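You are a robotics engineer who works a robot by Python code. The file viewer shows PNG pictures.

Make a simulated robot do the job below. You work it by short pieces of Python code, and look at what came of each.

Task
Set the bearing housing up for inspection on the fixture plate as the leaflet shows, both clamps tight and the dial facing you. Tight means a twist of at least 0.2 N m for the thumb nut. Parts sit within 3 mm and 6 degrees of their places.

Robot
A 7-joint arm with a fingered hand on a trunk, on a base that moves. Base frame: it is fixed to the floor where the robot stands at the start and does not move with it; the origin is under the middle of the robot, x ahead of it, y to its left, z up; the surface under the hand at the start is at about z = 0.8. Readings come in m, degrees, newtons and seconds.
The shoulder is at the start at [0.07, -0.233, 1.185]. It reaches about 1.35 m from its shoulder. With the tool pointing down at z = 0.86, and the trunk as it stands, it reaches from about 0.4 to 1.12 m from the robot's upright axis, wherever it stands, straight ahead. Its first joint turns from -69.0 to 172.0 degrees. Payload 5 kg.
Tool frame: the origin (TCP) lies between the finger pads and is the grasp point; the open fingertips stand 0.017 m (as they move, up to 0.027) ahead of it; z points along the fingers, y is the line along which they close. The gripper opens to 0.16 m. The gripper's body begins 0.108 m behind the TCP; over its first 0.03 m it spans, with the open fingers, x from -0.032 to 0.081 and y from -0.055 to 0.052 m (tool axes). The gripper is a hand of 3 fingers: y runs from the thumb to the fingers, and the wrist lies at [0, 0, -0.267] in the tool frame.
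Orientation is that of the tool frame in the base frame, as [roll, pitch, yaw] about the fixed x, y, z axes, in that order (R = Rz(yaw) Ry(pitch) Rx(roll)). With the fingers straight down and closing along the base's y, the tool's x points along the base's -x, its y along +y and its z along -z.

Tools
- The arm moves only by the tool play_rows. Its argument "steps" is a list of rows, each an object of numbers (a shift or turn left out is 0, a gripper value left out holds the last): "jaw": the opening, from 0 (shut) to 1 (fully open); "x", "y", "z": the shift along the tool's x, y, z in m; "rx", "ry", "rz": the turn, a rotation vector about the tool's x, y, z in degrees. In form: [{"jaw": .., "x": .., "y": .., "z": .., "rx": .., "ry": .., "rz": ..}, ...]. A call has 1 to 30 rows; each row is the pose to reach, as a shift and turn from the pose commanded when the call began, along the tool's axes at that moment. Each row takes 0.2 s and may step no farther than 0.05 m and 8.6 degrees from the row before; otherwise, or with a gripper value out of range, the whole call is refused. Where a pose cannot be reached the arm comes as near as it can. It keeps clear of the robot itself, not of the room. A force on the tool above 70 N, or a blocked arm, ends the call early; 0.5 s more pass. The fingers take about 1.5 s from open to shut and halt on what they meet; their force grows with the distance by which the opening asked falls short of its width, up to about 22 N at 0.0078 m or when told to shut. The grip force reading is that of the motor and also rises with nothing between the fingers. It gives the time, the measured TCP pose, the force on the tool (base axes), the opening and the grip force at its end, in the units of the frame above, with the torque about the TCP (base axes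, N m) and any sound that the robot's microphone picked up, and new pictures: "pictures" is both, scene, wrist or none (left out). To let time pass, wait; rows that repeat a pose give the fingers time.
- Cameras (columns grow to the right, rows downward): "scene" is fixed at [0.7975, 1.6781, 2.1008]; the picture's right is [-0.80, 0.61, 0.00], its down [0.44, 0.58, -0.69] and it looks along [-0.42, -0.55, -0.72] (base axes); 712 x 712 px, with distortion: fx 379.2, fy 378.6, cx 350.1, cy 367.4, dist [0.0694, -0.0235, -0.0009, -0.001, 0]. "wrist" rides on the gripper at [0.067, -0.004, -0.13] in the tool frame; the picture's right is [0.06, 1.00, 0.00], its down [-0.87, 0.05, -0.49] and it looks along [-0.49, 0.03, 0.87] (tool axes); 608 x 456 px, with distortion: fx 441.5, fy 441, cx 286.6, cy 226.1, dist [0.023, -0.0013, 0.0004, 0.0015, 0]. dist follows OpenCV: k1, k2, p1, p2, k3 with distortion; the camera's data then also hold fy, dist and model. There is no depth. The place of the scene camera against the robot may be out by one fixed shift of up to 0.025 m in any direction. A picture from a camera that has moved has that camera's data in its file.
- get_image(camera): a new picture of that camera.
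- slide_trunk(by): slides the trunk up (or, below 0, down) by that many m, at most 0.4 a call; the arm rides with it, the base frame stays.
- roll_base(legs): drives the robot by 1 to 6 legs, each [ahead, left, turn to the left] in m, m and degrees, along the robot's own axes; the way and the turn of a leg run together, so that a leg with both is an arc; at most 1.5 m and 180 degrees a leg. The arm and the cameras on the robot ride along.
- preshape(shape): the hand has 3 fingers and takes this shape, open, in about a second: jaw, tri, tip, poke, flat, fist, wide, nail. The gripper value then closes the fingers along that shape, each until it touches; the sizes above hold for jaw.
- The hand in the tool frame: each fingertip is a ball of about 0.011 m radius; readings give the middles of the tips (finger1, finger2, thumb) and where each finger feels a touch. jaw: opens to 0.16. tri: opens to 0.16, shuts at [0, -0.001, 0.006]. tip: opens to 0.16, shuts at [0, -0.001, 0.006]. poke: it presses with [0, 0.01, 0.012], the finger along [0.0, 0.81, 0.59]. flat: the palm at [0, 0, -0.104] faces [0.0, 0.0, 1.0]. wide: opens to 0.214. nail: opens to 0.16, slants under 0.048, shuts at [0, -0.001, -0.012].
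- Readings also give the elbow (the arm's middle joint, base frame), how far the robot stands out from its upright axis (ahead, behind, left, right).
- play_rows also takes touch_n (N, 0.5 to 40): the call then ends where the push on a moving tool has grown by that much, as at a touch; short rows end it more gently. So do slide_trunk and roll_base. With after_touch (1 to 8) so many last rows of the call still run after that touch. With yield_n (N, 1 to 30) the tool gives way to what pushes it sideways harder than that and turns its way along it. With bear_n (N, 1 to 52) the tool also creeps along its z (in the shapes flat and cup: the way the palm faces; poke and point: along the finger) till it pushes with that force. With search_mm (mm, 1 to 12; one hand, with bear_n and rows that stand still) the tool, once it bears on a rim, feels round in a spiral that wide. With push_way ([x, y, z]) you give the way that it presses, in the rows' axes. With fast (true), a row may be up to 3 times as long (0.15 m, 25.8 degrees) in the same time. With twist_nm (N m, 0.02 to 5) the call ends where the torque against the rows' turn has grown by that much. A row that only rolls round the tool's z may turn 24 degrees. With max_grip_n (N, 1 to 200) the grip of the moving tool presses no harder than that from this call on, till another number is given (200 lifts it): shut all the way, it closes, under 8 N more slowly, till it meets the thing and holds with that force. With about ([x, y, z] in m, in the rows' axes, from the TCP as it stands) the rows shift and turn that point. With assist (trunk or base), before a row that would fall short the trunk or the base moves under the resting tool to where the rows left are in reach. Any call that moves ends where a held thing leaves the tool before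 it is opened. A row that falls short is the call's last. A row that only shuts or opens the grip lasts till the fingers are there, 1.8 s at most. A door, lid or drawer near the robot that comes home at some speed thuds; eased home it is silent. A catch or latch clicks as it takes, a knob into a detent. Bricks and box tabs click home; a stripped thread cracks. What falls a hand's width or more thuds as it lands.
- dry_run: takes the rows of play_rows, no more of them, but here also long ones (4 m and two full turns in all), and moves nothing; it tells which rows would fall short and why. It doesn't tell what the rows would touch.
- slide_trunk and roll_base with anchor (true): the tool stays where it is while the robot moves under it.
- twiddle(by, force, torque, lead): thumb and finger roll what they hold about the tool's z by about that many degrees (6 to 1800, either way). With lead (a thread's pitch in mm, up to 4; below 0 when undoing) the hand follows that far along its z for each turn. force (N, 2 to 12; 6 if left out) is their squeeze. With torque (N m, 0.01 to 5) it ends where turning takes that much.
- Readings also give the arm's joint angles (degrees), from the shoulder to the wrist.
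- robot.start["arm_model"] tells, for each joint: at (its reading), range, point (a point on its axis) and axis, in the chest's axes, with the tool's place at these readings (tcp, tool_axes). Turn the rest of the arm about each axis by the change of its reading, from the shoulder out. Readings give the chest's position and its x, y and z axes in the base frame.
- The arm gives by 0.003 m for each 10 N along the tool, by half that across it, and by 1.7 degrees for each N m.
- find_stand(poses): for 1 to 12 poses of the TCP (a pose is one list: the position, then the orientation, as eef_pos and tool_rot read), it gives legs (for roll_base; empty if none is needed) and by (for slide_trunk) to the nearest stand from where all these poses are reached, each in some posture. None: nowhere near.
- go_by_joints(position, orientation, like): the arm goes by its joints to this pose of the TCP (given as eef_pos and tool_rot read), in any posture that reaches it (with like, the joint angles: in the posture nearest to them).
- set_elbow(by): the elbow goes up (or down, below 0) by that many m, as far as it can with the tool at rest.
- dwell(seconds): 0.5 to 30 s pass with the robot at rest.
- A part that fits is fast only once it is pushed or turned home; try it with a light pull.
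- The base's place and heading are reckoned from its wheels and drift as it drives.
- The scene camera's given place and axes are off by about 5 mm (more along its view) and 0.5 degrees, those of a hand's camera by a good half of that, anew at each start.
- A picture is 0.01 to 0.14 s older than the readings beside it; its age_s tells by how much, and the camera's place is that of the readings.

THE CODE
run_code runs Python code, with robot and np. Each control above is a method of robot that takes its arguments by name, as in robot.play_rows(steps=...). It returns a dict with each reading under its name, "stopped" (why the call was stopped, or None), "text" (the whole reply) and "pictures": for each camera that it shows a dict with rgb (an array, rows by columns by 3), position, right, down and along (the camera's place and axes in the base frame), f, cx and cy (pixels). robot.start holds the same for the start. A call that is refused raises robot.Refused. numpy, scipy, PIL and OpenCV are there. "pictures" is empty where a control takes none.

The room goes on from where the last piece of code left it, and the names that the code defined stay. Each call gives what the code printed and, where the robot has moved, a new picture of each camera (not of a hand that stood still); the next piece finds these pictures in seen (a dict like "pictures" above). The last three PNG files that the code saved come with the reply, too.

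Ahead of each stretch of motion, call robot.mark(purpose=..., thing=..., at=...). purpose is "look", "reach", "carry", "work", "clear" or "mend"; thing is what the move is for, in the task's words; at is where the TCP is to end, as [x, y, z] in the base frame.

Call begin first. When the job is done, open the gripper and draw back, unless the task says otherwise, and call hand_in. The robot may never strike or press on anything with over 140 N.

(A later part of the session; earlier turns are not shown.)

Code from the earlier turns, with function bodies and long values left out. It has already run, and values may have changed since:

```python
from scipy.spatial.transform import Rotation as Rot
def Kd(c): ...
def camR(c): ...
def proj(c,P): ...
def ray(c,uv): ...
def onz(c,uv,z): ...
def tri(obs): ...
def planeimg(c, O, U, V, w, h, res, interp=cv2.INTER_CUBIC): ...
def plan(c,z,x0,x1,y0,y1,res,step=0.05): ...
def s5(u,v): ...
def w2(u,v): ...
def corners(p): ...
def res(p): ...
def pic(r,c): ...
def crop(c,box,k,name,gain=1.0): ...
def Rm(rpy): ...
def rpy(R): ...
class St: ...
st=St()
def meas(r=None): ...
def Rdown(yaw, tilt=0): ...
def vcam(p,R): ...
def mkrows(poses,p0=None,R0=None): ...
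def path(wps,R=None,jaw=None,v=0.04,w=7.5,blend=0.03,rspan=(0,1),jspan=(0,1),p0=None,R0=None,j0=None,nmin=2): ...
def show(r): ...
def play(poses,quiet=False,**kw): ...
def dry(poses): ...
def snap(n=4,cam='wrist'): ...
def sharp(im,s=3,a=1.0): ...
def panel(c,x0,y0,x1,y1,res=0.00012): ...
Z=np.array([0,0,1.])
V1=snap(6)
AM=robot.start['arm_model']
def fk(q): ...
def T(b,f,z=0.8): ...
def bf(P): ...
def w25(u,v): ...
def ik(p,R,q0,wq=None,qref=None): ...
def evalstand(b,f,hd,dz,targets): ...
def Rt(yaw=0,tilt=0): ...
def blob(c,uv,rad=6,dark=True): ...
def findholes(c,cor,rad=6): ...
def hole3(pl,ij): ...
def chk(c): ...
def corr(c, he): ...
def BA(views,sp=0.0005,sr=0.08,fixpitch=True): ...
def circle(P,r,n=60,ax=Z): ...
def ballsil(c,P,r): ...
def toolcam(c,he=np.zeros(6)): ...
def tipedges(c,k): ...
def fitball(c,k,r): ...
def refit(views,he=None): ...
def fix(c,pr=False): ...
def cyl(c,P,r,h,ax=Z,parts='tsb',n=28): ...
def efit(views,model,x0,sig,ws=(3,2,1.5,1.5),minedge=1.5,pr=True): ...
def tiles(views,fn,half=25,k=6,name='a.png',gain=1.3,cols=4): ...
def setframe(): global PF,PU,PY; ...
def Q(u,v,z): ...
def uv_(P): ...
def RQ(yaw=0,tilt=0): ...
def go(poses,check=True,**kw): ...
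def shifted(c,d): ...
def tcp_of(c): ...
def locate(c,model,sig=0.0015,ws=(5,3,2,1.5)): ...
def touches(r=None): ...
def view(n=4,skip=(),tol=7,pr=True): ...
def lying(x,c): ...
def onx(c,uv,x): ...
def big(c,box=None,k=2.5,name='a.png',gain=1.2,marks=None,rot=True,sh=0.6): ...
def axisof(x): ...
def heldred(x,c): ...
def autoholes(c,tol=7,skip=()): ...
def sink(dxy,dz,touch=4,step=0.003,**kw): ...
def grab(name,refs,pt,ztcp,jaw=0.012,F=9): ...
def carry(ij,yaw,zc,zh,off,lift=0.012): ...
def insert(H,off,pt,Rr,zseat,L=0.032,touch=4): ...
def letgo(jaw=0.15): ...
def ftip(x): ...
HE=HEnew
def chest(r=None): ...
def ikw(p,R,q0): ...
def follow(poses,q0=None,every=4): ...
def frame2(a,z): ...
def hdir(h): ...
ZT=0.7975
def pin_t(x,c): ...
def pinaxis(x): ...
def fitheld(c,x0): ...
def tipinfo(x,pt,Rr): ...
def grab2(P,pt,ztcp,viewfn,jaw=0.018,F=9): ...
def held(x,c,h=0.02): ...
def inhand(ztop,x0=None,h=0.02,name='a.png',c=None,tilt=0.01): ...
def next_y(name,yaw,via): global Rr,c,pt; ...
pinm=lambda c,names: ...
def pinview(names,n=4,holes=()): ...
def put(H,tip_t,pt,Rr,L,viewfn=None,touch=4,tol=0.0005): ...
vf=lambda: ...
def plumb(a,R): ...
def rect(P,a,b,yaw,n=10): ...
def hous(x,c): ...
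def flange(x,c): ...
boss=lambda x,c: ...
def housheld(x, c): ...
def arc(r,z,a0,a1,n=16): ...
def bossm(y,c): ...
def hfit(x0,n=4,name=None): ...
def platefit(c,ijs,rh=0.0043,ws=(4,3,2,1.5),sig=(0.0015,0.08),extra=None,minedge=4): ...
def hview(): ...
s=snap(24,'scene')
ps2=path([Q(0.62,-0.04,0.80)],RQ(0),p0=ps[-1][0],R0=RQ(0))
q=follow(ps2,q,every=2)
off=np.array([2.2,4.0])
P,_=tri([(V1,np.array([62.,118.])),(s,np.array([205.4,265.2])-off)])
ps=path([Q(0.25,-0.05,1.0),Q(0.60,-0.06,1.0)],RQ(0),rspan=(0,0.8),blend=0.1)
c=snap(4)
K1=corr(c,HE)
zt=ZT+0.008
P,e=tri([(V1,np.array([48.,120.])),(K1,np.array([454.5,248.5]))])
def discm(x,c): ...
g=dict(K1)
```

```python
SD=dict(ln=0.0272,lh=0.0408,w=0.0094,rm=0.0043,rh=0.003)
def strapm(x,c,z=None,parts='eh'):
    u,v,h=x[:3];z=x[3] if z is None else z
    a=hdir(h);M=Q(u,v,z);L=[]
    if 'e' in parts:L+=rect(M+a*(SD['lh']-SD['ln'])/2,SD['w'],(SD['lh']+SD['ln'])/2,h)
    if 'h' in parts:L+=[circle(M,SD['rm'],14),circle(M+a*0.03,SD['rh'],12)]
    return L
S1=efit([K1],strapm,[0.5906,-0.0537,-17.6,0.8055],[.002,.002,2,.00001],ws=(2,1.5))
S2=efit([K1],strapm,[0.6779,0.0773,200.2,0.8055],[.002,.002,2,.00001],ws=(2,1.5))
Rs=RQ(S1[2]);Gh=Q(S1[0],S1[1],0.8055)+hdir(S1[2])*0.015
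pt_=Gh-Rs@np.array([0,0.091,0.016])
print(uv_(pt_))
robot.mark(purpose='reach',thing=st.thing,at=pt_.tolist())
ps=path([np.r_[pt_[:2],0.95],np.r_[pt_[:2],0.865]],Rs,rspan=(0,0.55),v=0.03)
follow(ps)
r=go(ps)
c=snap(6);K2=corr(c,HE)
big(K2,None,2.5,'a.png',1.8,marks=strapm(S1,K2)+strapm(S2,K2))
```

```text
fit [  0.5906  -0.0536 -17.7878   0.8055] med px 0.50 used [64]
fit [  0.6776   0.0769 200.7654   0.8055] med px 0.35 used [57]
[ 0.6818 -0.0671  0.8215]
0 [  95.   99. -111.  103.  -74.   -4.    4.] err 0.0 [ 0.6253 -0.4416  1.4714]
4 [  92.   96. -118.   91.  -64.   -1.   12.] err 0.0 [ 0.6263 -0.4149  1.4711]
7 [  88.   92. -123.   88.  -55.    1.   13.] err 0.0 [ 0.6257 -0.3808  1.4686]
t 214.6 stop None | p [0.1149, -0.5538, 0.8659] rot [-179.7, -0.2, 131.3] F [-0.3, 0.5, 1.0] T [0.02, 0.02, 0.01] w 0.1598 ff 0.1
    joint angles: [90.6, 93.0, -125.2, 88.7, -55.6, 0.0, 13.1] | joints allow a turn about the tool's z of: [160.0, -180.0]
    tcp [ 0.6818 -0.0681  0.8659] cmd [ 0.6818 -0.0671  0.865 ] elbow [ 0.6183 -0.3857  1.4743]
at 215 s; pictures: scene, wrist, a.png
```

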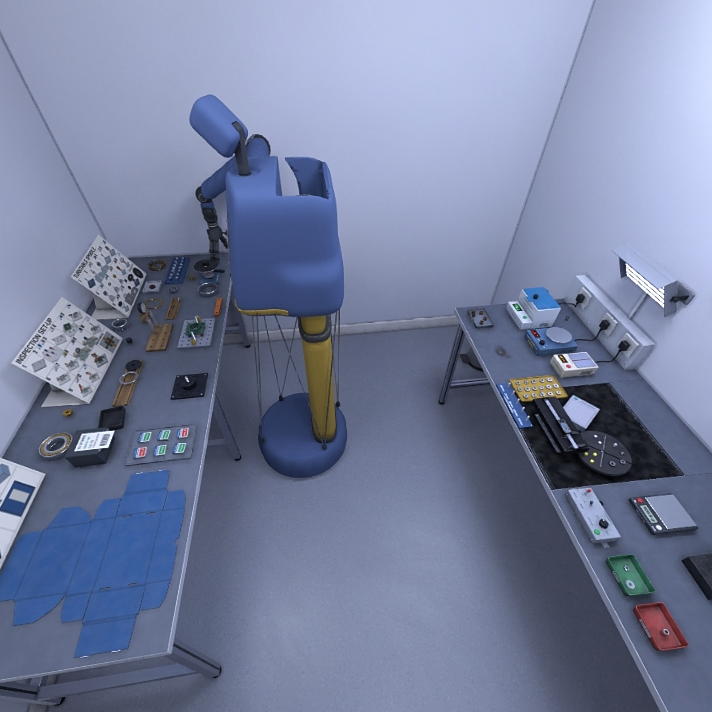

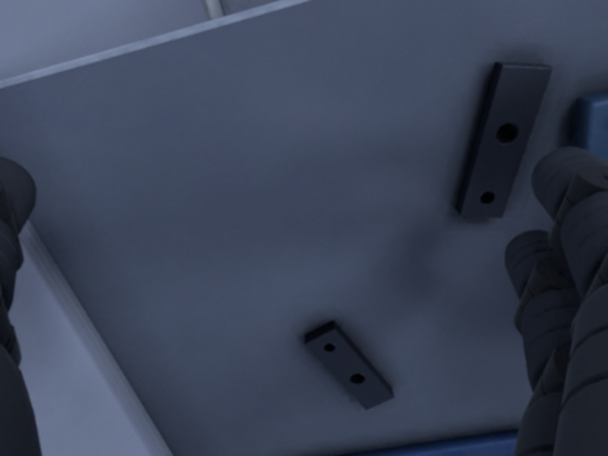

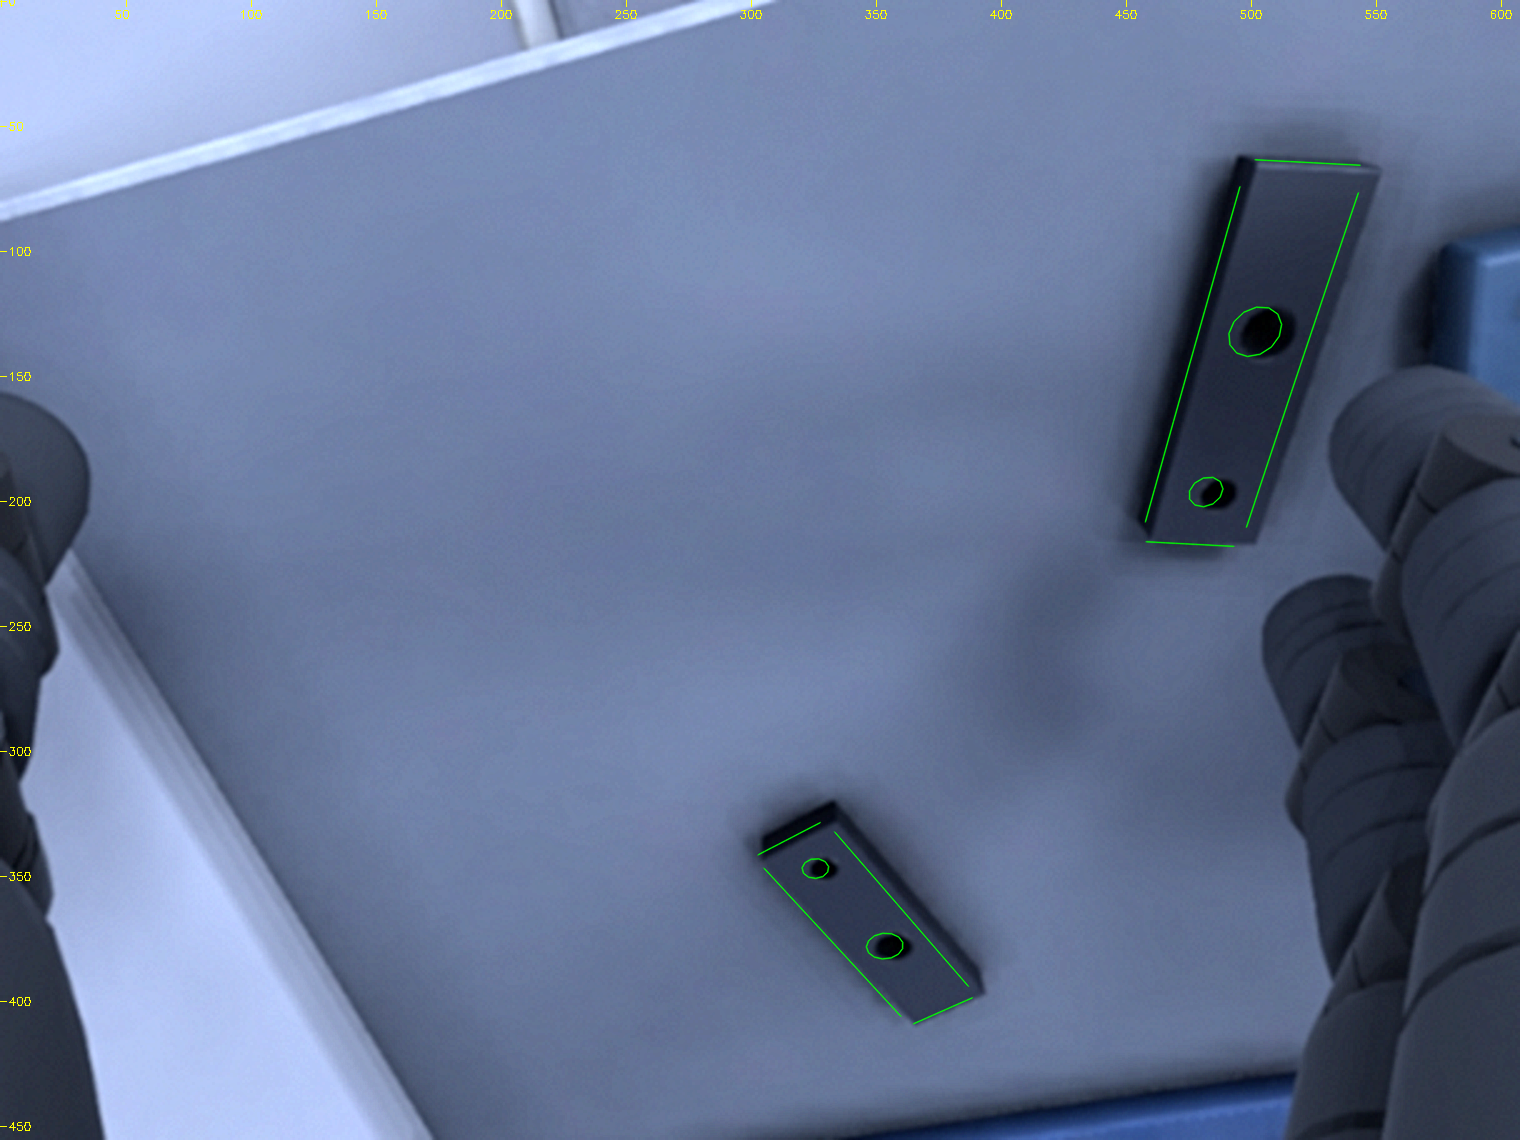

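```python
def strapfull(x,c):
    u,v,h,z,ln,lh,w,rm,rh,t=x
    a=hdir(h);M=Q(u,v,z);L=rect(M+a*(lh-ln)/2,w,(lh+ln)/2,h)
    B=rect(M+a*(lh-ln)/2-Z*t,w,(lh+ln)/2,h)
    return L+[circle(M,rm,18),circle(M+a*0.03,rh,16)]+[B[3]]
g=dict(K2);g['rgb']=(255*(K2['rgb']/255.)**0.6).astype(np.uint8)
xs=efit([g],strapfull,[0.5885,-0.053,-17.8,0.8055,0.0272,0.040,0.009,0.0045,0.003,0.008],[.002,.002,2,.003,.001,.001,.001,.001,.001,.002],ws=(3,2,1.5,1.5))
big(g,(440,50,570,230),6,'a.png',1.8,marks=strapfull(xs,g))
pt,Rr=tcp_of(K2)
print('holes in tool',Rr.T@(Q(xs[0],xs[1],xs[3])-pt),Rr.T@(Q(xs[0],xs[1],xs[3])+hdir(xs[2])*0.03-pt),st.r['fingertips'])
```

```text
fit [  0.5892  -0.0535 -17.5159   0.8073   0.0268   0.0398   0.0098   0.0042   0.0029   0.0081] med px 0.14 used [80]
holes in tool [0.0141 0.0933 0.0584] [-0.0159  0.0936  0.0583] [[0.0157, 0.0898, 0.0051], [-0.0149, 0.0911, 0.0072], [0.0005, -0.0921, 0.0053]]
at 215 s; pictures: a.png
```

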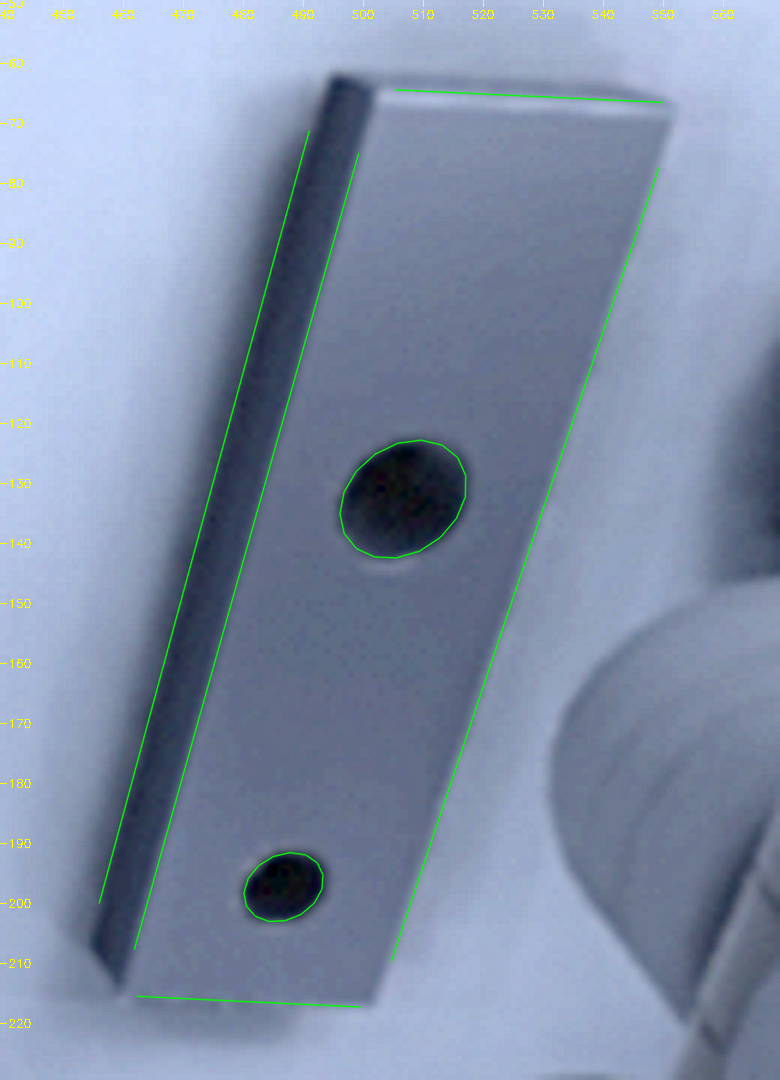

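```python
SD.update(ln=0.027,lh=0.040,w=0.0098,rm=0.0042,rh=0.003)
p1=st.p+st.R@np.array([-0.001,0.0025,0.0584-0.017-0.005])
go(path([p1],v=0.02),quiet=True)
r=sink(np.zeros(3),-0.009,touch=3,step=0.002)
print(r['fingertips'])
assert r['stopped']
p0=st.p.copy();yv=RQ(S1[2])[:,1]
robot.mark(purpose='work',thing=st.thing,at=(p0-yv*0.03).tolist())
n=9
r=go([(p0,st.R,1.0),(p0,st.R,1.0)]+[(p0-yv*0.032*k/n,st.R,1-0.35*k/n) for k in range(1,n+1)],bear_n=4,max_grip_n=200)
print(r['fingertips'])
c=snap(4);K3=corr(c,HE);big(K3,None,2,'a.png',1.8)
```

```text
t 217.2 stop stopped in row 5: the force on the tool changed by as much as was asked; the commanded pose now lies on the row's line, as far along as the tool got | p [0.1172, -0.5532, 0.824] rot [180.0, -0.3, 131.5] F [-1.0, -0.1, 1.3] T [0.08, -0.08, 0.03] w 0.1597 ff 0.0
    touch: [[0.0131, 0.089, 0.0157], [-0.0172, 0.0909, 0.0162], -] | joint angles: [86.1, 89.4, -127.7, 86.0, -48.7, 2.3, 14.6] | joints allow a turn about the tool's z of: [150.0, -180.0] | stopped in row 5: the force on the tool changed by as much as was asked; the commanded pose now lies on the row's line, as far along as the tool got
    tcp [ 0.6801 -0.0665  0.824 ] cmd [ 0.6801 -0.0665  0.824 ] elbow [ 0.6166 -0.3542  1.4719]
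[[0.0154, 0.0914, 0.006], [-0.015, 0.0911, 0.0059], [0.0005, -0.0921, 0.0053]]
t 219.9 stop None | p [0.0928, -0.5744, 0.8246] rot [-179.8, -0.2, 131.5] F [-0.7, 0.7, -0.2] T [-0.05, 0.0, 0.0] w 0.1066 ff 5.1
    joint angles: [85.1, 89.7, -127.1, 82.7, -48.3, 4.3, 12.0] | joints allow a turn about the tool's z of: [160.0, -180.0]
    tcp [ 0.7108 -0.0767  0.8246] cmd [ 0.7108 -0.0767  0.8246] elbow [ 0.6192 -0.3541  1.4702]
[[0.0147, 0.0636, 0.0053], [-0.0156, 0.0633, 0.0065], [-0.0005, -0.0645, 0.0051]]
at 220 s; pictures: scene, wrist, a.png
```

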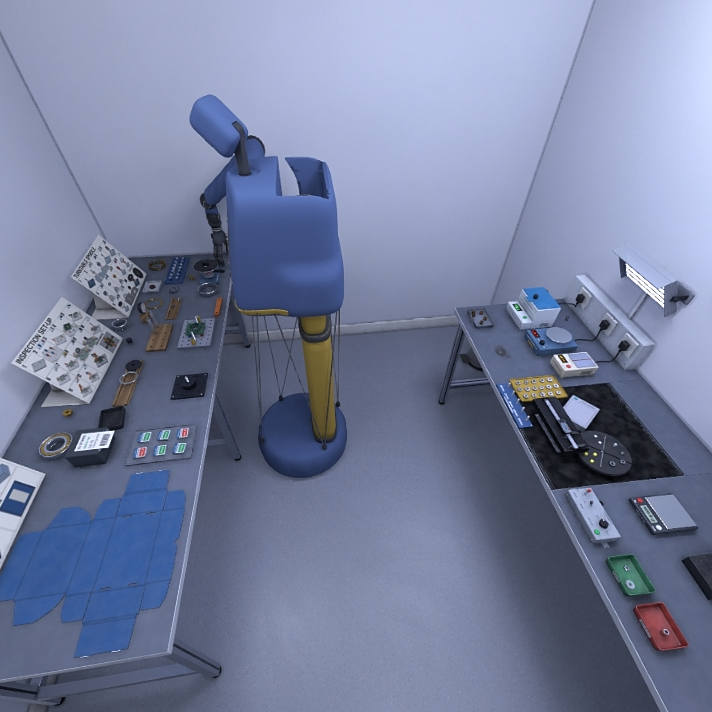

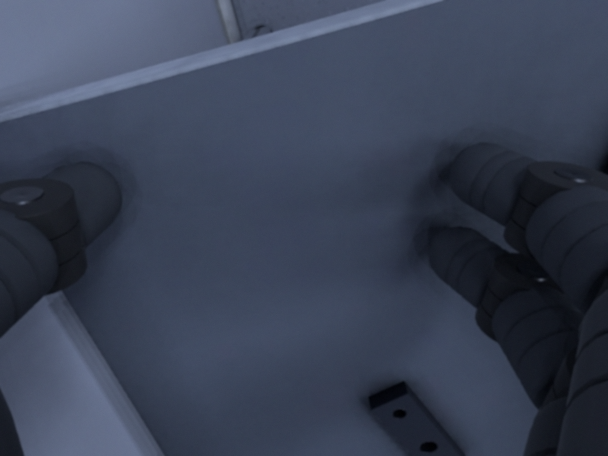

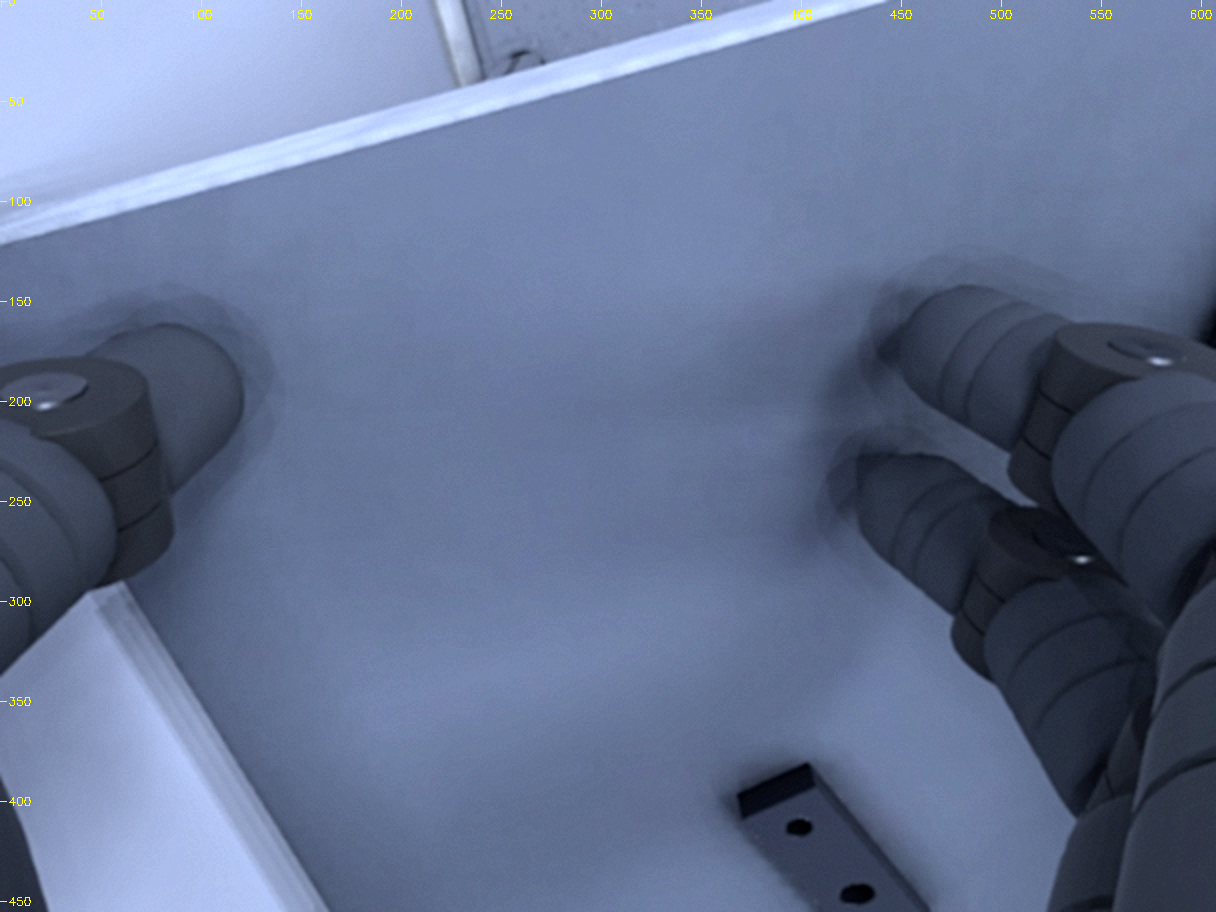

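```python
print(proj(K3,np.vstack(strapfull(xs,K3)[10:])) if False else '')
g3=dict(K3);g3['rgb']=(255*(K3['rgb']/255.)**0.5).astype(np.uint8)
big(g3,(480,80,608,260),6,'a.png',1.7,marks=strapfull(xs,g3))
print(np.round(proj(K3,strapfull(xs,K3)[6]),0))
g=dict(K2);g['rgb']=(255*(K2['rgb']/255.)**0.5).astype(np.uint8)
big(g,(500,60,608,200),7,'b.png',1.6)
for z in (ZT,ZT+0.008,ZT+0.012):
    print(z,[np.round(uv_(onz(K2,np.array(px,float),z)),4) for px in [(577,97),(573,140),(590,100)]],np.round(uv_(onz(K1,np.array([343,93.]),z)),4))
tc=toolcam(K3,HE)
def onx(px,x): v=ray(tc,np.array(px,float));return tc['position']+v*(x-tc['position'][0])/v[0]
print('knuckle',onx((572,172),0.026),onx((572,172),0.028))
```

```text
[[639.  95.]
 [630. 115.]
 [621. 134.]
 [613. 152.]
 [605. 169.]
 [598. 186.]
 [591. 202.]
 [584. 218.]
 [577. 233.]
 [571. 247.]]
0.7975 [array([ 0.5568, -0.0579,  0.7975]), array([ 0.5573, -0.0386,  0.7975]), array([ 0.5515, -0.0552,  0.7975])] [ 0.5589 -0.0575  0.7975]
0.8055 [array([ 0.5612, -0.0609,  0.8055]), array([ 0.5617, -0.0425,  0.8055]), array([ 0.5562, -0.0584,  0.8055])] [ 0.56   -0.0592  0.8055]
0.8095 [array([ 0.5635, -0.0625,  0.8095]), array([ 0.5639, -0.0444,  0.8095]), array([ 0.5585, -0.0599,  0.8095])] [ 0.5605 -0.06    0.8095]
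knuckle [ 0.026   0.0736 -0.0164] [ 0.028   0.0698 -0.0218]
at 220 s; pictures: a.png, b.png
```

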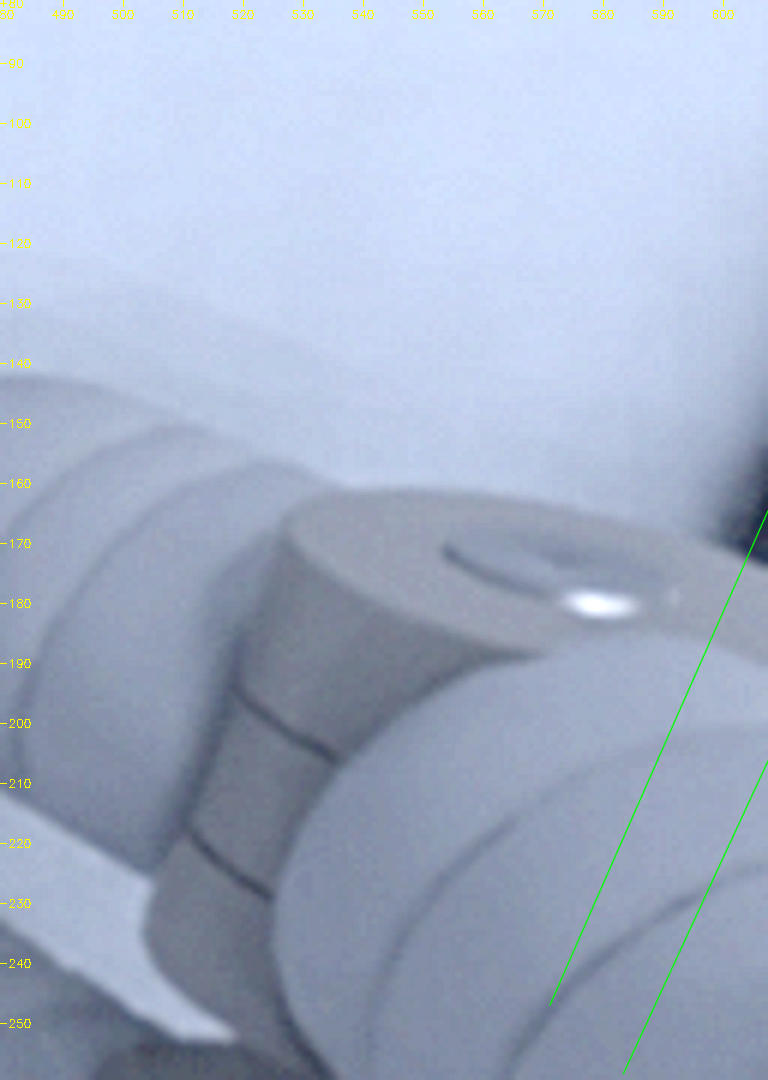

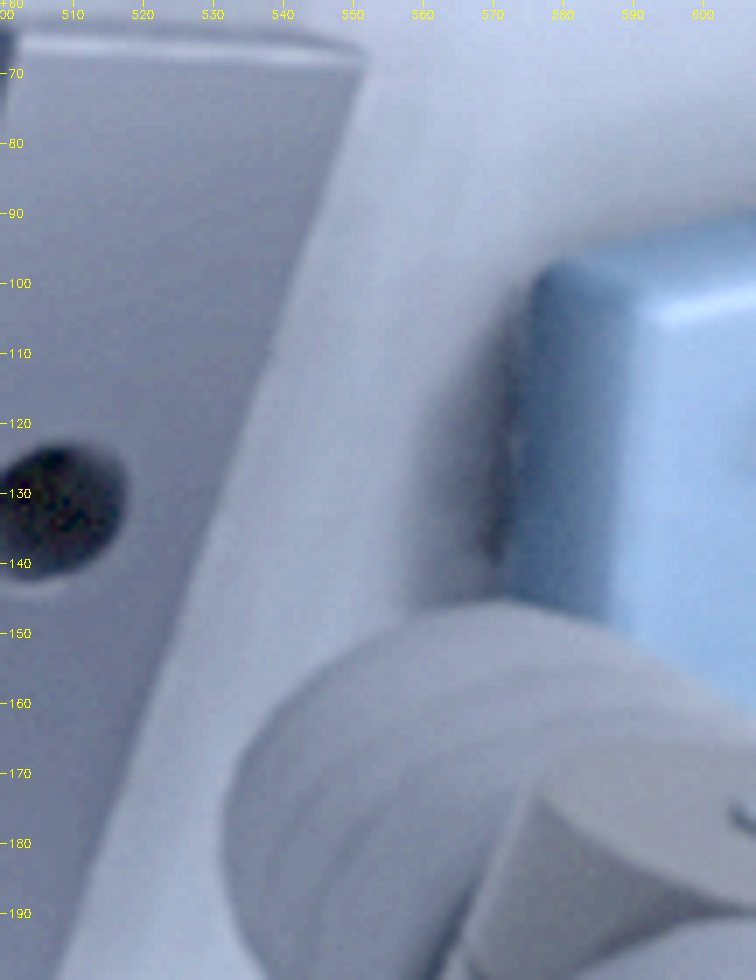

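```python
Rs=RQ(xs[2]);a=hdir(xs[2]);nn=Rs[:,1]
Gr=Q(xs[0],xs[1],0)+a*0.020+nn*0.0205
pr_=Gr-nn*0.091;pr_[2]=0.832
robot.mark(purpose='mend',thing=st.thing,at=np.r_[pr_[:2],0.817].tolist())
ps=[(st.p+Z*0.005,st.R,0.7)]+path([np.r_[st.p[:2],0.833]+nn*0.01,pr_],Rs,jaw=1.0,j0=0.7,v=0.012,jspan=(0,0.7),p0=st.p+Z*0.005)
r=go(ps,touch_n=6)
print(r['fingertips'])
c=snap(6);K4=corr(c,HE);g=dict(K4);g['rgb']=(255*(K4['rgb']/255.)**0.6).astype(np.uint8)
big(g,(400,40,608,280),5,'a.png',1.8,marks=strapfull(xs,g))
```

```text
t 222.8 stop None | p [0.1335, -0.5436, 0.8302] rot [-179.8, -0.3, 131.9] F [-0.1, 1.0, -0.3] T [0.0, -0.02, -0.03] w 0.1597 ff 0.1
    joint angles: [84.7, 89.2, -124.9, 88.0, -50.1, 0.7, 15.9] | joints allow a turn about the tool's z of: [150.0, -180.0]
    tcp [ 0.6636 -0.0573  0.8302] cmd [ 0.6625 -0.0557  0.832 ] elbow [ 0.6174 -0.3493  1.4694]
[[0.0151, 0.0912, 0.0055], [-0.0143, 0.091, 0.0063], [-0.0002, -0.0924, 0.0048]]
at 223 s; pictures: scene, wrist, a.png
```

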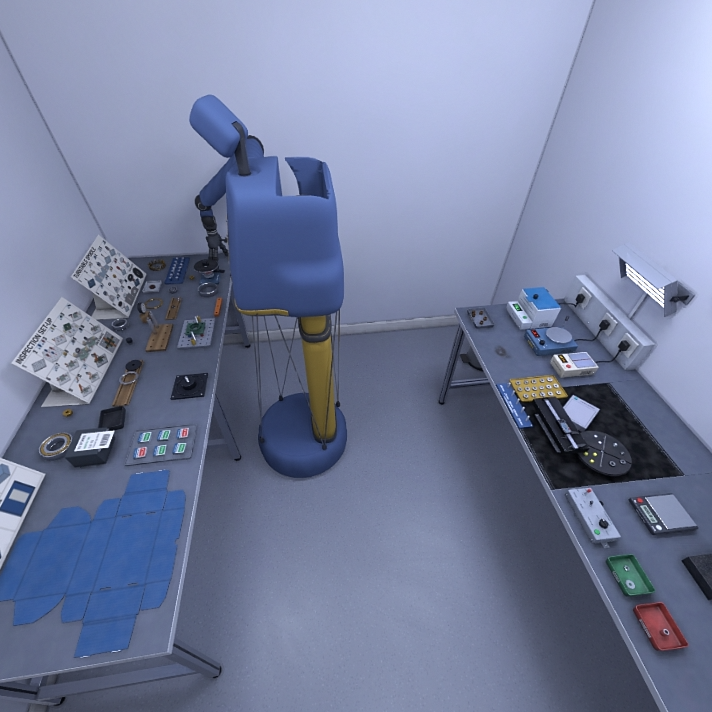

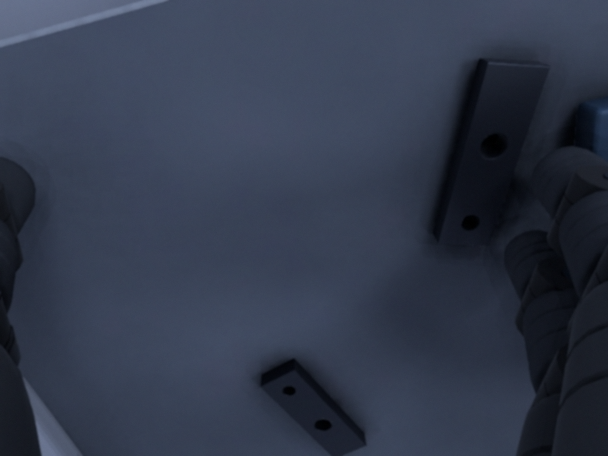

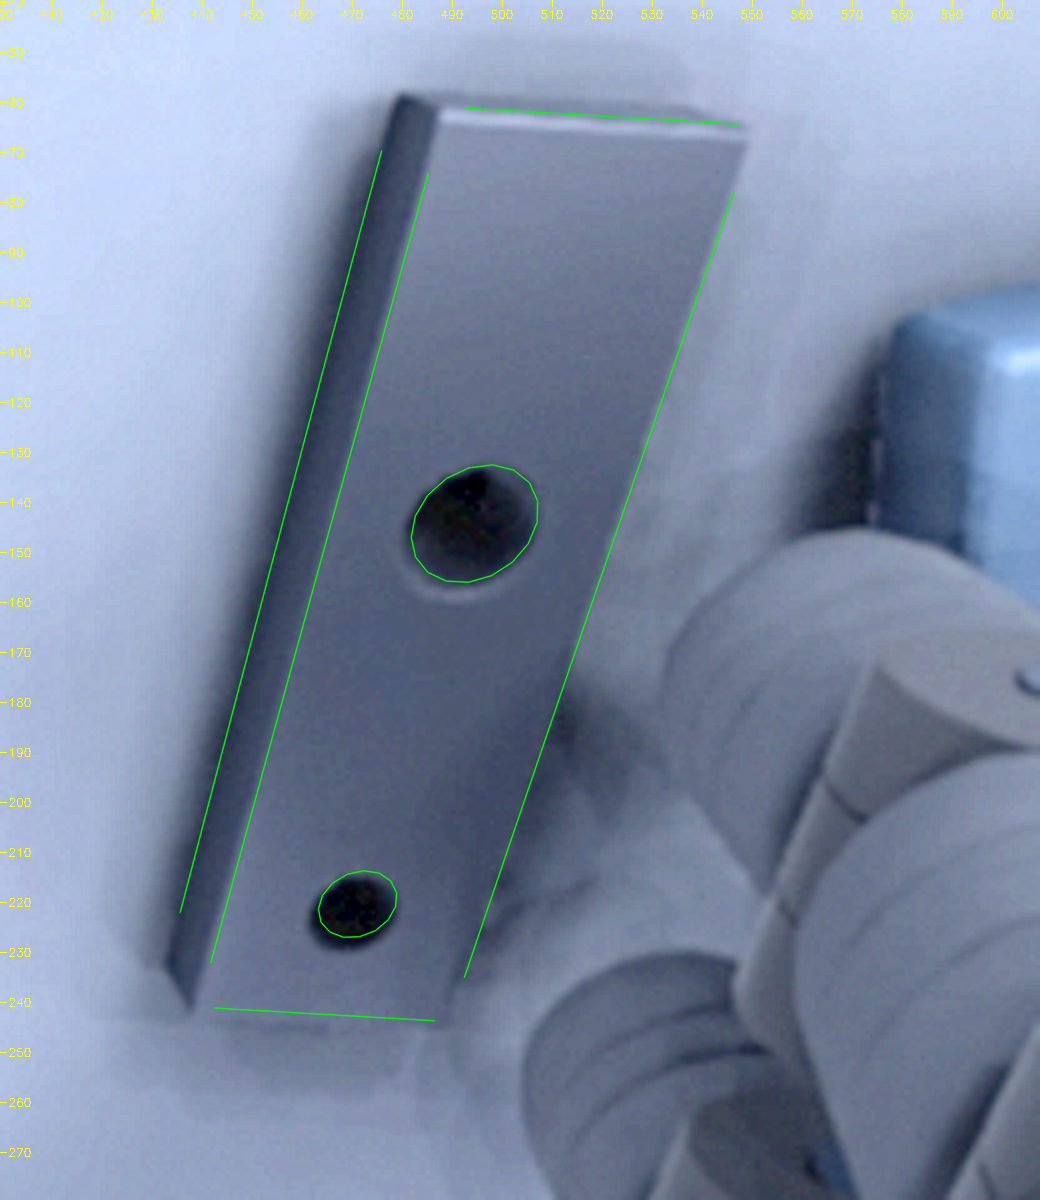

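```python
r=sink(nn*0.001,-0.016,touch=3,step=0.003)
print(r['fingertips'])
z=meas()[0][2];assert z<0.8195,z
p0=st.p+Z*(0.001 if r['stopped'] else 0)
robot.mark(purpose='work',thing=st.thing,at=(p0-nn*0.036).tolist())
n=8
r=go([(p0-nn*0.036*(k/n)**0.8+Z*0.0025*k/n,Rs,1-0.30*(k/n)**1.5) for k in range(1,n+1)])
print(r['fingertips'])
c=snap(6);K5=corr(c,HE);big(K5,None,2,'a.png',1.8)
```

```text
t 224.9 stop stopped in row 6: the force on the tool changed by as much as was asked; the commanded pose now lies on the row's line, as far along as the tool got | p [0.1367, -0.5438, 0.8156] rot [179.9, 0.1, 132.1] F [-0.8, -0.6, 0.4] T [0.05, -0.02, 0.01] w 0.1597 ff 0.0
    touch: [[0.0148, 0.0923, 0.0155], [-0.0154, 0.0915, 0.0155], -] | joint angles: [83.1, 88.2, -125.4, 87.2, -47.5, 1.3, 16.3] | joints allow a turn about the tool's z of: [150.0, -190.0] | stopped in row 6: the force on the tool changed by as much as was asked; the commanded pose now lies on the row's line, as far along as the tool got
    tcp [ 0.6621 -0.0544  0.8156] cmd [ 0.6621 -0.0544  0.8156] elbow [ 0.6152 -0.3404  1.47  ]
[[0.0156, 0.0914, 0.0069], [-0.0143, 0.091, 0.0063], [-0.0002, -0.0924, 0.0048]]
t 227.3 stop stopped in row 8: the held thing left the tool; the commanded pose is now the measured one | p [0.1098, -0.5665, 0.8206] rot [179.6, 0.0, 132.0] F [-0.2, -0.5, -0.1] T [-0.04, -0.03, 0.02] w 0.1106 ff 0.1
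    joint angles: [82.2, 88.9, -124.6, 83.7, -47.6, 4.1, 13.0] | joints allow a turn about the tool's z of: [160.0, -180.0] | stopped in row 8: the held thing left the tool; the commanded pose is now the measured one
    tcp [ 0.6953 -0.0661  0.8206] cmd [ 0.6953 -0.0661  0.8206] elbow [ 0.6146 -0.3502  1.4701]
[[0.0156, 0.0675, 0.0064], [-0.0149, 0.0702, 0.0061], [0.0001, -0.0675, 0.0053]]
at 227 s; pictures: scene, wrist, a.png
```

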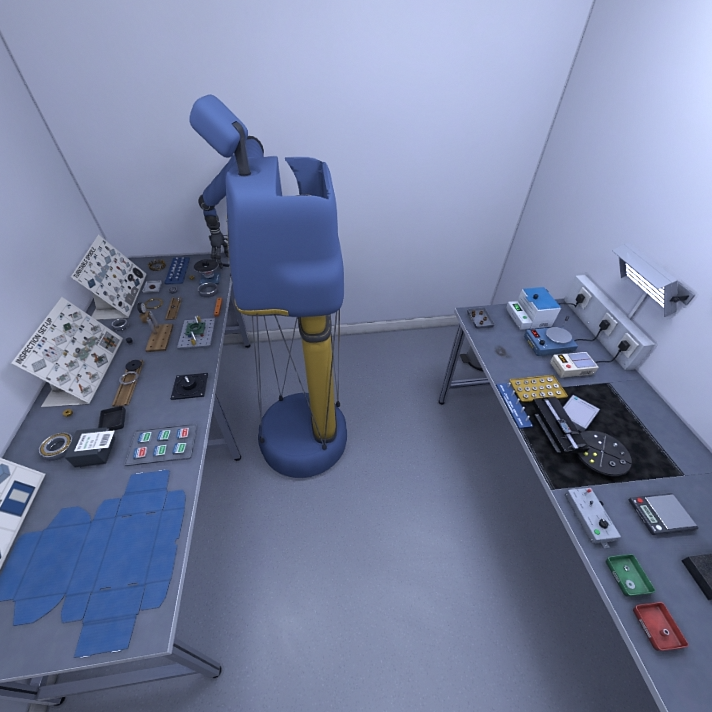

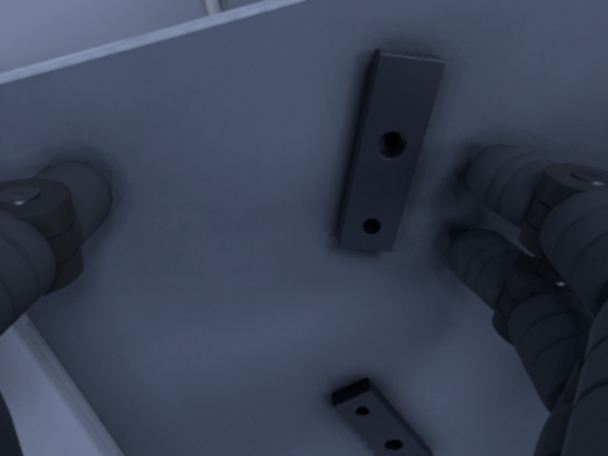

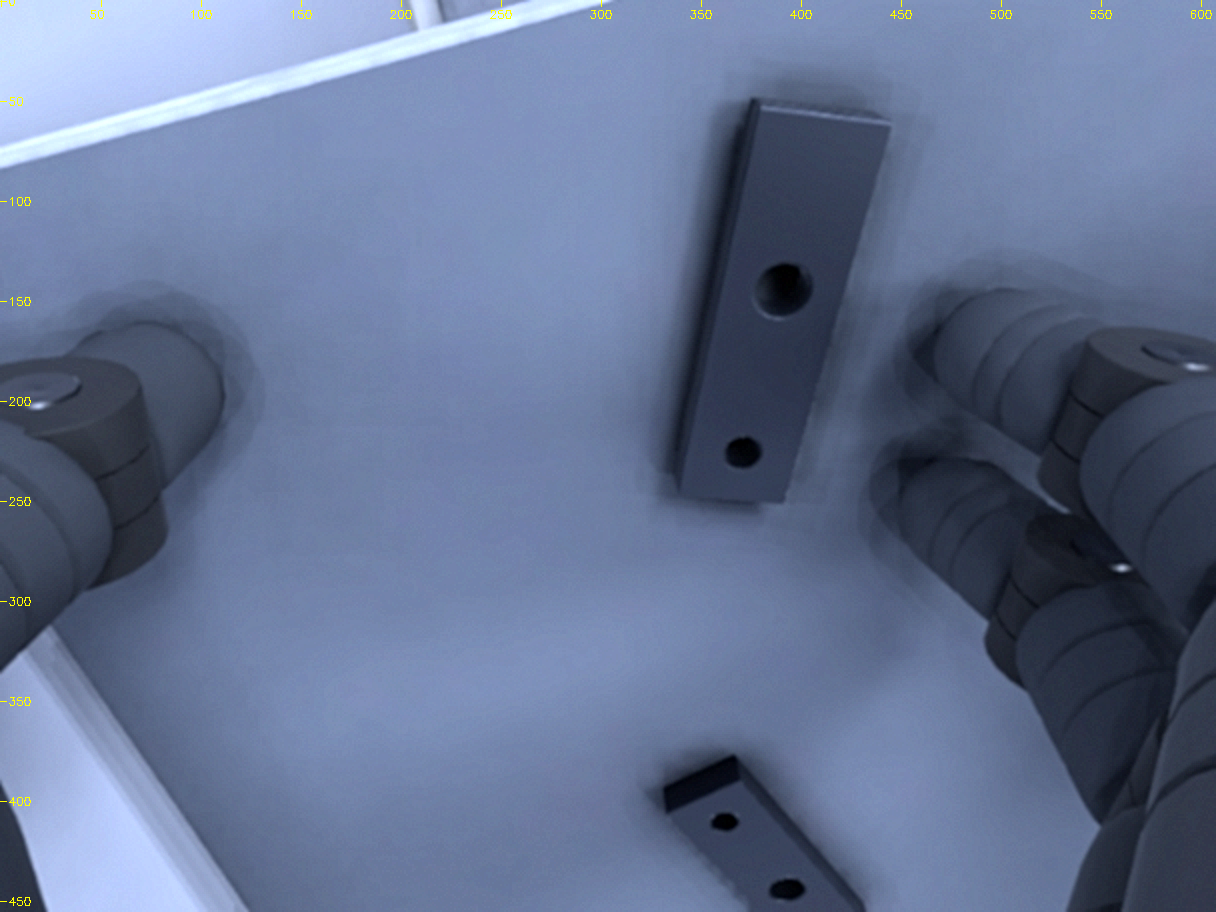

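```python
def gam(c,g=0.6): d=dict(c);d['rgb']=(255*(c['rgb']/255.)**g).astype(np.uint8);return d
def strap_from(c,pm,ph,z=0.8073,ws=(4,3,2,1.5),sz=0.002):
    A=uv_(onz(c,np.array(pm,float),z));B=uv_(onz(c,np.array(ph,float),z));d=B-A
    return efit([gam(c)],strapm,[A[0],A[1],np.degrees(np.arctan2(-d[0],d[1])),z],[.002,.002,2,sz],ws=ws)
S1=strap_from(K5,(391,144),(371,226))
Rs=RQ(S1[2]);G=Q(S1[0],S1[1],0)+hdir(S1[2])*0.0065
pg=G+Rs[:,1]*(-0.0005);pg[2]=0.812
robot.mark(purpose='reach',thing=st.thing,at=np.r_[pg[:2],0.80].tolist())
ps=path([np.r_[st.p[:2],0.826]*0.7+0.3*np.r_[pg[:2],0.826],np.r_[pg[:2],0.826]],Rs,jaw=0.21,v=0.009)
r=go(ps+[(np.r_[pg[:2],0.822],Rs,0.21),(np.r_[pg[:2],0.816],Rs,0.21),(pg,Rs,0.21)],max_grip_n=200)
print(r['fingertips'])
c=snap(6);K6=corr(c,HE)
S1b=efit([gam(K6)],lambda x,c:strapm(x,c),S1,[.002,.002,2,.002],ws=(6,4,3,2,1.5))
pt,Rr=tcp_of(K6);print('strap middle in tool',Rr.T@(Q(S1b[0],S1b[1],S1b[3])+hdir(S1b[2])*0.0065-pt),Rr.T@hdir(S1b[2]))
big(gam(K6),(130,60,450,330),3.5,'a.png',1.6,marks=strapm(S1b,K6))
```

```text
fit [  0.6571  -0.0748 -20.9099   0.8061] med px 0.18 used [61]
t 229.6 stop None | p [0.1252, -0.5359, 0.8113] rot [-179.9, -0.1, 128.3] F [0.1, 0.0, 0.4] T [0.03, 0.0, -0.05] w 0.0342 ff 0.0
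    joint angles: [80.6, 88.9, -123.7, 88.0, -46.9, 0.8, 19.8] | joints allow a turn about the tool's z of: [150.0, -190.0]
    tcp [ 0.6612 -0.0684  0.8113] cmd [ 0.6599 -0.0689  0.812 ] elbow [ 0.6146 -0.3502  1.4701]
[[0.0151, 0.0253, -0.0111], [-0.0145, 0.0258, -0.0124], [0.0001, -0.0281, -0.0141]]
fit [  0.6563  -0.0747 -20.7142   0.8059] med px 0.32 used [66]
strap middle in tool [0.0006 0.0011 0.0057] [-1.      0.0076 -0.0008]
at 230 s; pictures: scene, wrist, a.png
```

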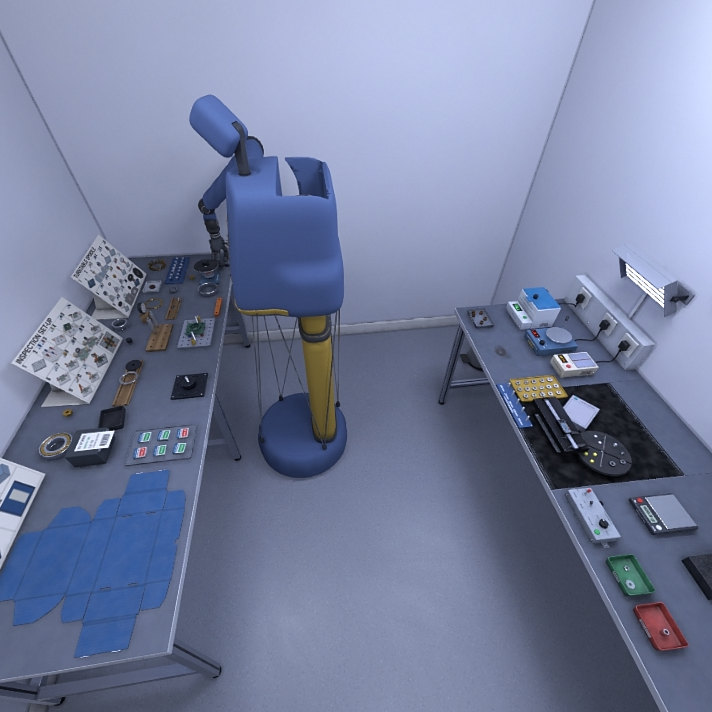

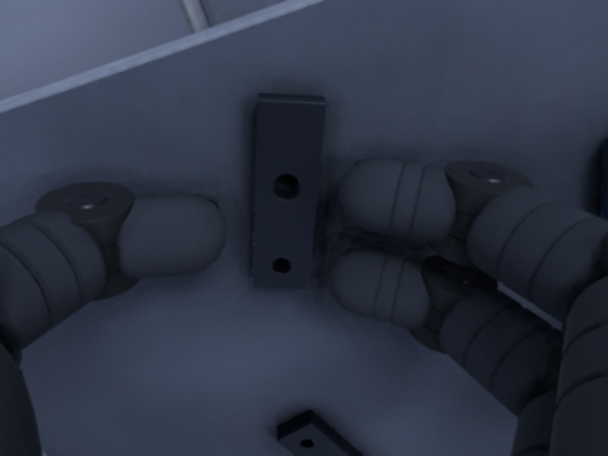

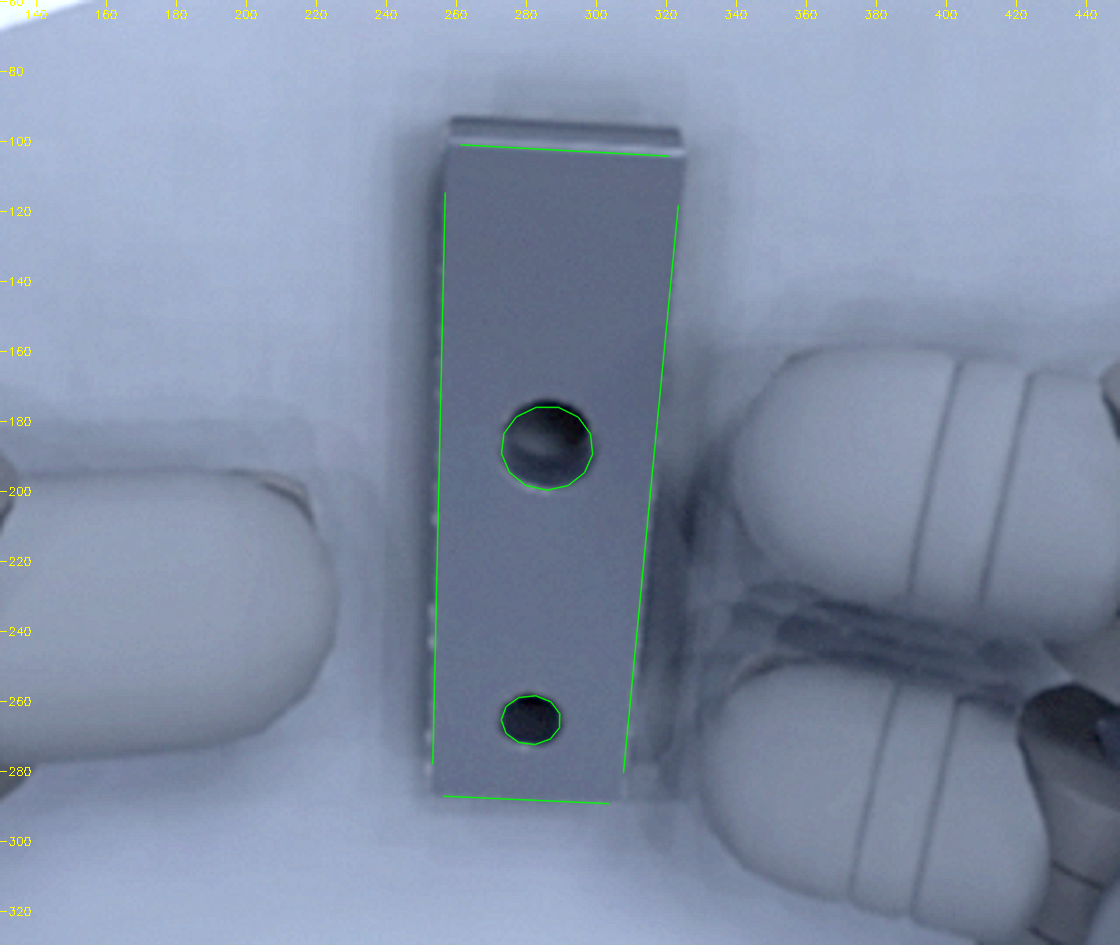

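```python
def nailpick(dxy,dz,F=5,lift=(0.004,0.010,0.016)):
    r=sink(dxy,dz,touch=2.5,step=0.003);print(r['fingertips'])
    assert r['stopped'],'no touch'
    r=go([(st.p,st.R),(st.p,st.R),(st.p,st.R,0.0),(st.p,st.R,0.0)],bear_n=3,max_grip_n=F,check=False);print(r['fingertips'])
    if lift:
        p0=st.p.copy();robot.mark(purpose='carry',thing=st.thing,at=(p0+Z*lift[-1]).tolist())
        r=go([(p0+Z*d,st.R) for d in lift]);print(r['fingertips'])
    return r
r=nailpick(st.R[:,1]*0.0013,-0.016,F=6)
def strapheld(x,c):
    M=Rot.from_rotvec(x[3:6],degrees=True).as_matrix();sg=st.sg;w=SD['w'];L=[]
    s=np.linspace(-0.9,0.9,7)[:,None]
    L+=[np.array([-sg*SD['ln'],0,0])+s*[0,w,0],np.array([sg*SD['lh'],0,0])+s*[0,w,0]]
    for k in(1,-1):
        for a_,b_ in ((-0.025,-0.012),):
            L.append(np.array([0,k*w,0])+np.linspace(a_,b_,6)[:,None]*[sg,0,0])
    L.append(np.array([0,-w,0])+np.linspace(0.026,0.038,6)[:,None]*[sg,0,0])
    L+=[circle([0,0,0],SD['rm'],20),circle([sg*0.03,0,0],SD['rh'],16)]
    return [l@M.T+x[:3] for l in L]
st.sg=-1
c=snap(6);tc=gam(toolcam(c,HE))
XS=efit([tc],strapheld,[0.007,0,-0.006,0,0,0],[.002,.002,.002,.3,1.5,2],ws=(6,4,3,2,1.5))
big(tc,(130,60,450,330),3.5,'a.png',1.6,marks=strapheld(XS,tc))
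```

```text
t 231.5 stop stopped in row 6: the force on the tool changed by as much as was asked; the commanded pose now lies on the row's line, as far along as the tool got | p [0.1261, -0.5347, 0.7989] rot [-179.9, 0.0, 128.4] F [1.6, -0.3, 1.4] T [-0.01, -0.06, 0.02] w 0.0343 ff 0.0
    touch: [-, [-0.016, 0.0213, -0.0009], -] | joint angles: [79.1, 87.9, -124.1, 87.3, -45.0, 1.1, 20.3] | joints allow a turn about the tool's z of: [150.0, -190.0] | stopped in row 6: the force on the tool changed by as much as was asked; the commanded pose now lies on the row's line, as far along as the tool got
    tcp [ 0.6597 -0.0682  0.7989] cmd [ 0.6597 -0.0682  0.7989] elbow [ 0.6154 -0.3439  1.4641]
[[0.0159, 0.0274, -0.0117], [-0.0151, 0.0263, -0.012], [-0.0004, -0.0291, -0.0128]]
t 233.4 stop None | p [0.1269, -0.5337, 0.7983] rot [-179.8, 0.0, 128.4] F [0.3, 1.1, 2.2] T [-0.02, 0.01, -0.02] w 0.017 ff 5.9
    mean force: [0.05, 0.36, 2.38] | touch: [[0.0147, 0.0104, -0.0086], [-0.0155, 0.012, -0.0065], [0.0006, -0.0134, -0.0084]] | joint angles: [79.0, 87.8, -124.1, 87.2, -44.9, 1.2, 20.4] | joints allow a turn about the tool's z of: [150.0, -190.0]
    tcp [ 0.6584 -0.068   0.7983] cmd [ 0.6584 -0.068   0.7983] elbow [ 0.6133 -0.342   1.4672]
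[[0.0153, 0.0183, -0.012], [-0.0151, 0.0173, -0.0115], [-0.0006, -0.021, -0.014]]
t 234.5 stop None | p [0.1265, -0.5351, 0.8135] rot [-179.8, 0.0, 128.4] F [-0.3, -0.2, -0.9] T [0.0, 0.03, 0.01] w 0.0128 ff 6.4
    touch: [[0.0164, 0.008, -0.0054], [-0.0142, 0.0076, -0.0048], [-0.0006, -0.012, -0.0019]] | joint angles: [79.9, 89.1, -122.6, 88.1, -47.2, 0.7, 19.7] | joints allow a turn about the tool's z of: [150.0, -190.0]
    tcp [ 0.6598 -0.0677  0.8135] cmd [ 0.6584 -0.068   0.8143] elbow [ 0.6187 -0.3532  1.4684]
[[0.0143, 0.0156, -0.0132], [-0.015, 0.0162, -0.012], [0.0, -0.0205, -0.0132]]
fit [ 0.0078 -0.0015 -0.0042 -0.1507 -2.3937 -1.0945] med px 0.15 used [50]
at 235 s; pictures: scene, wrist, a.png
```

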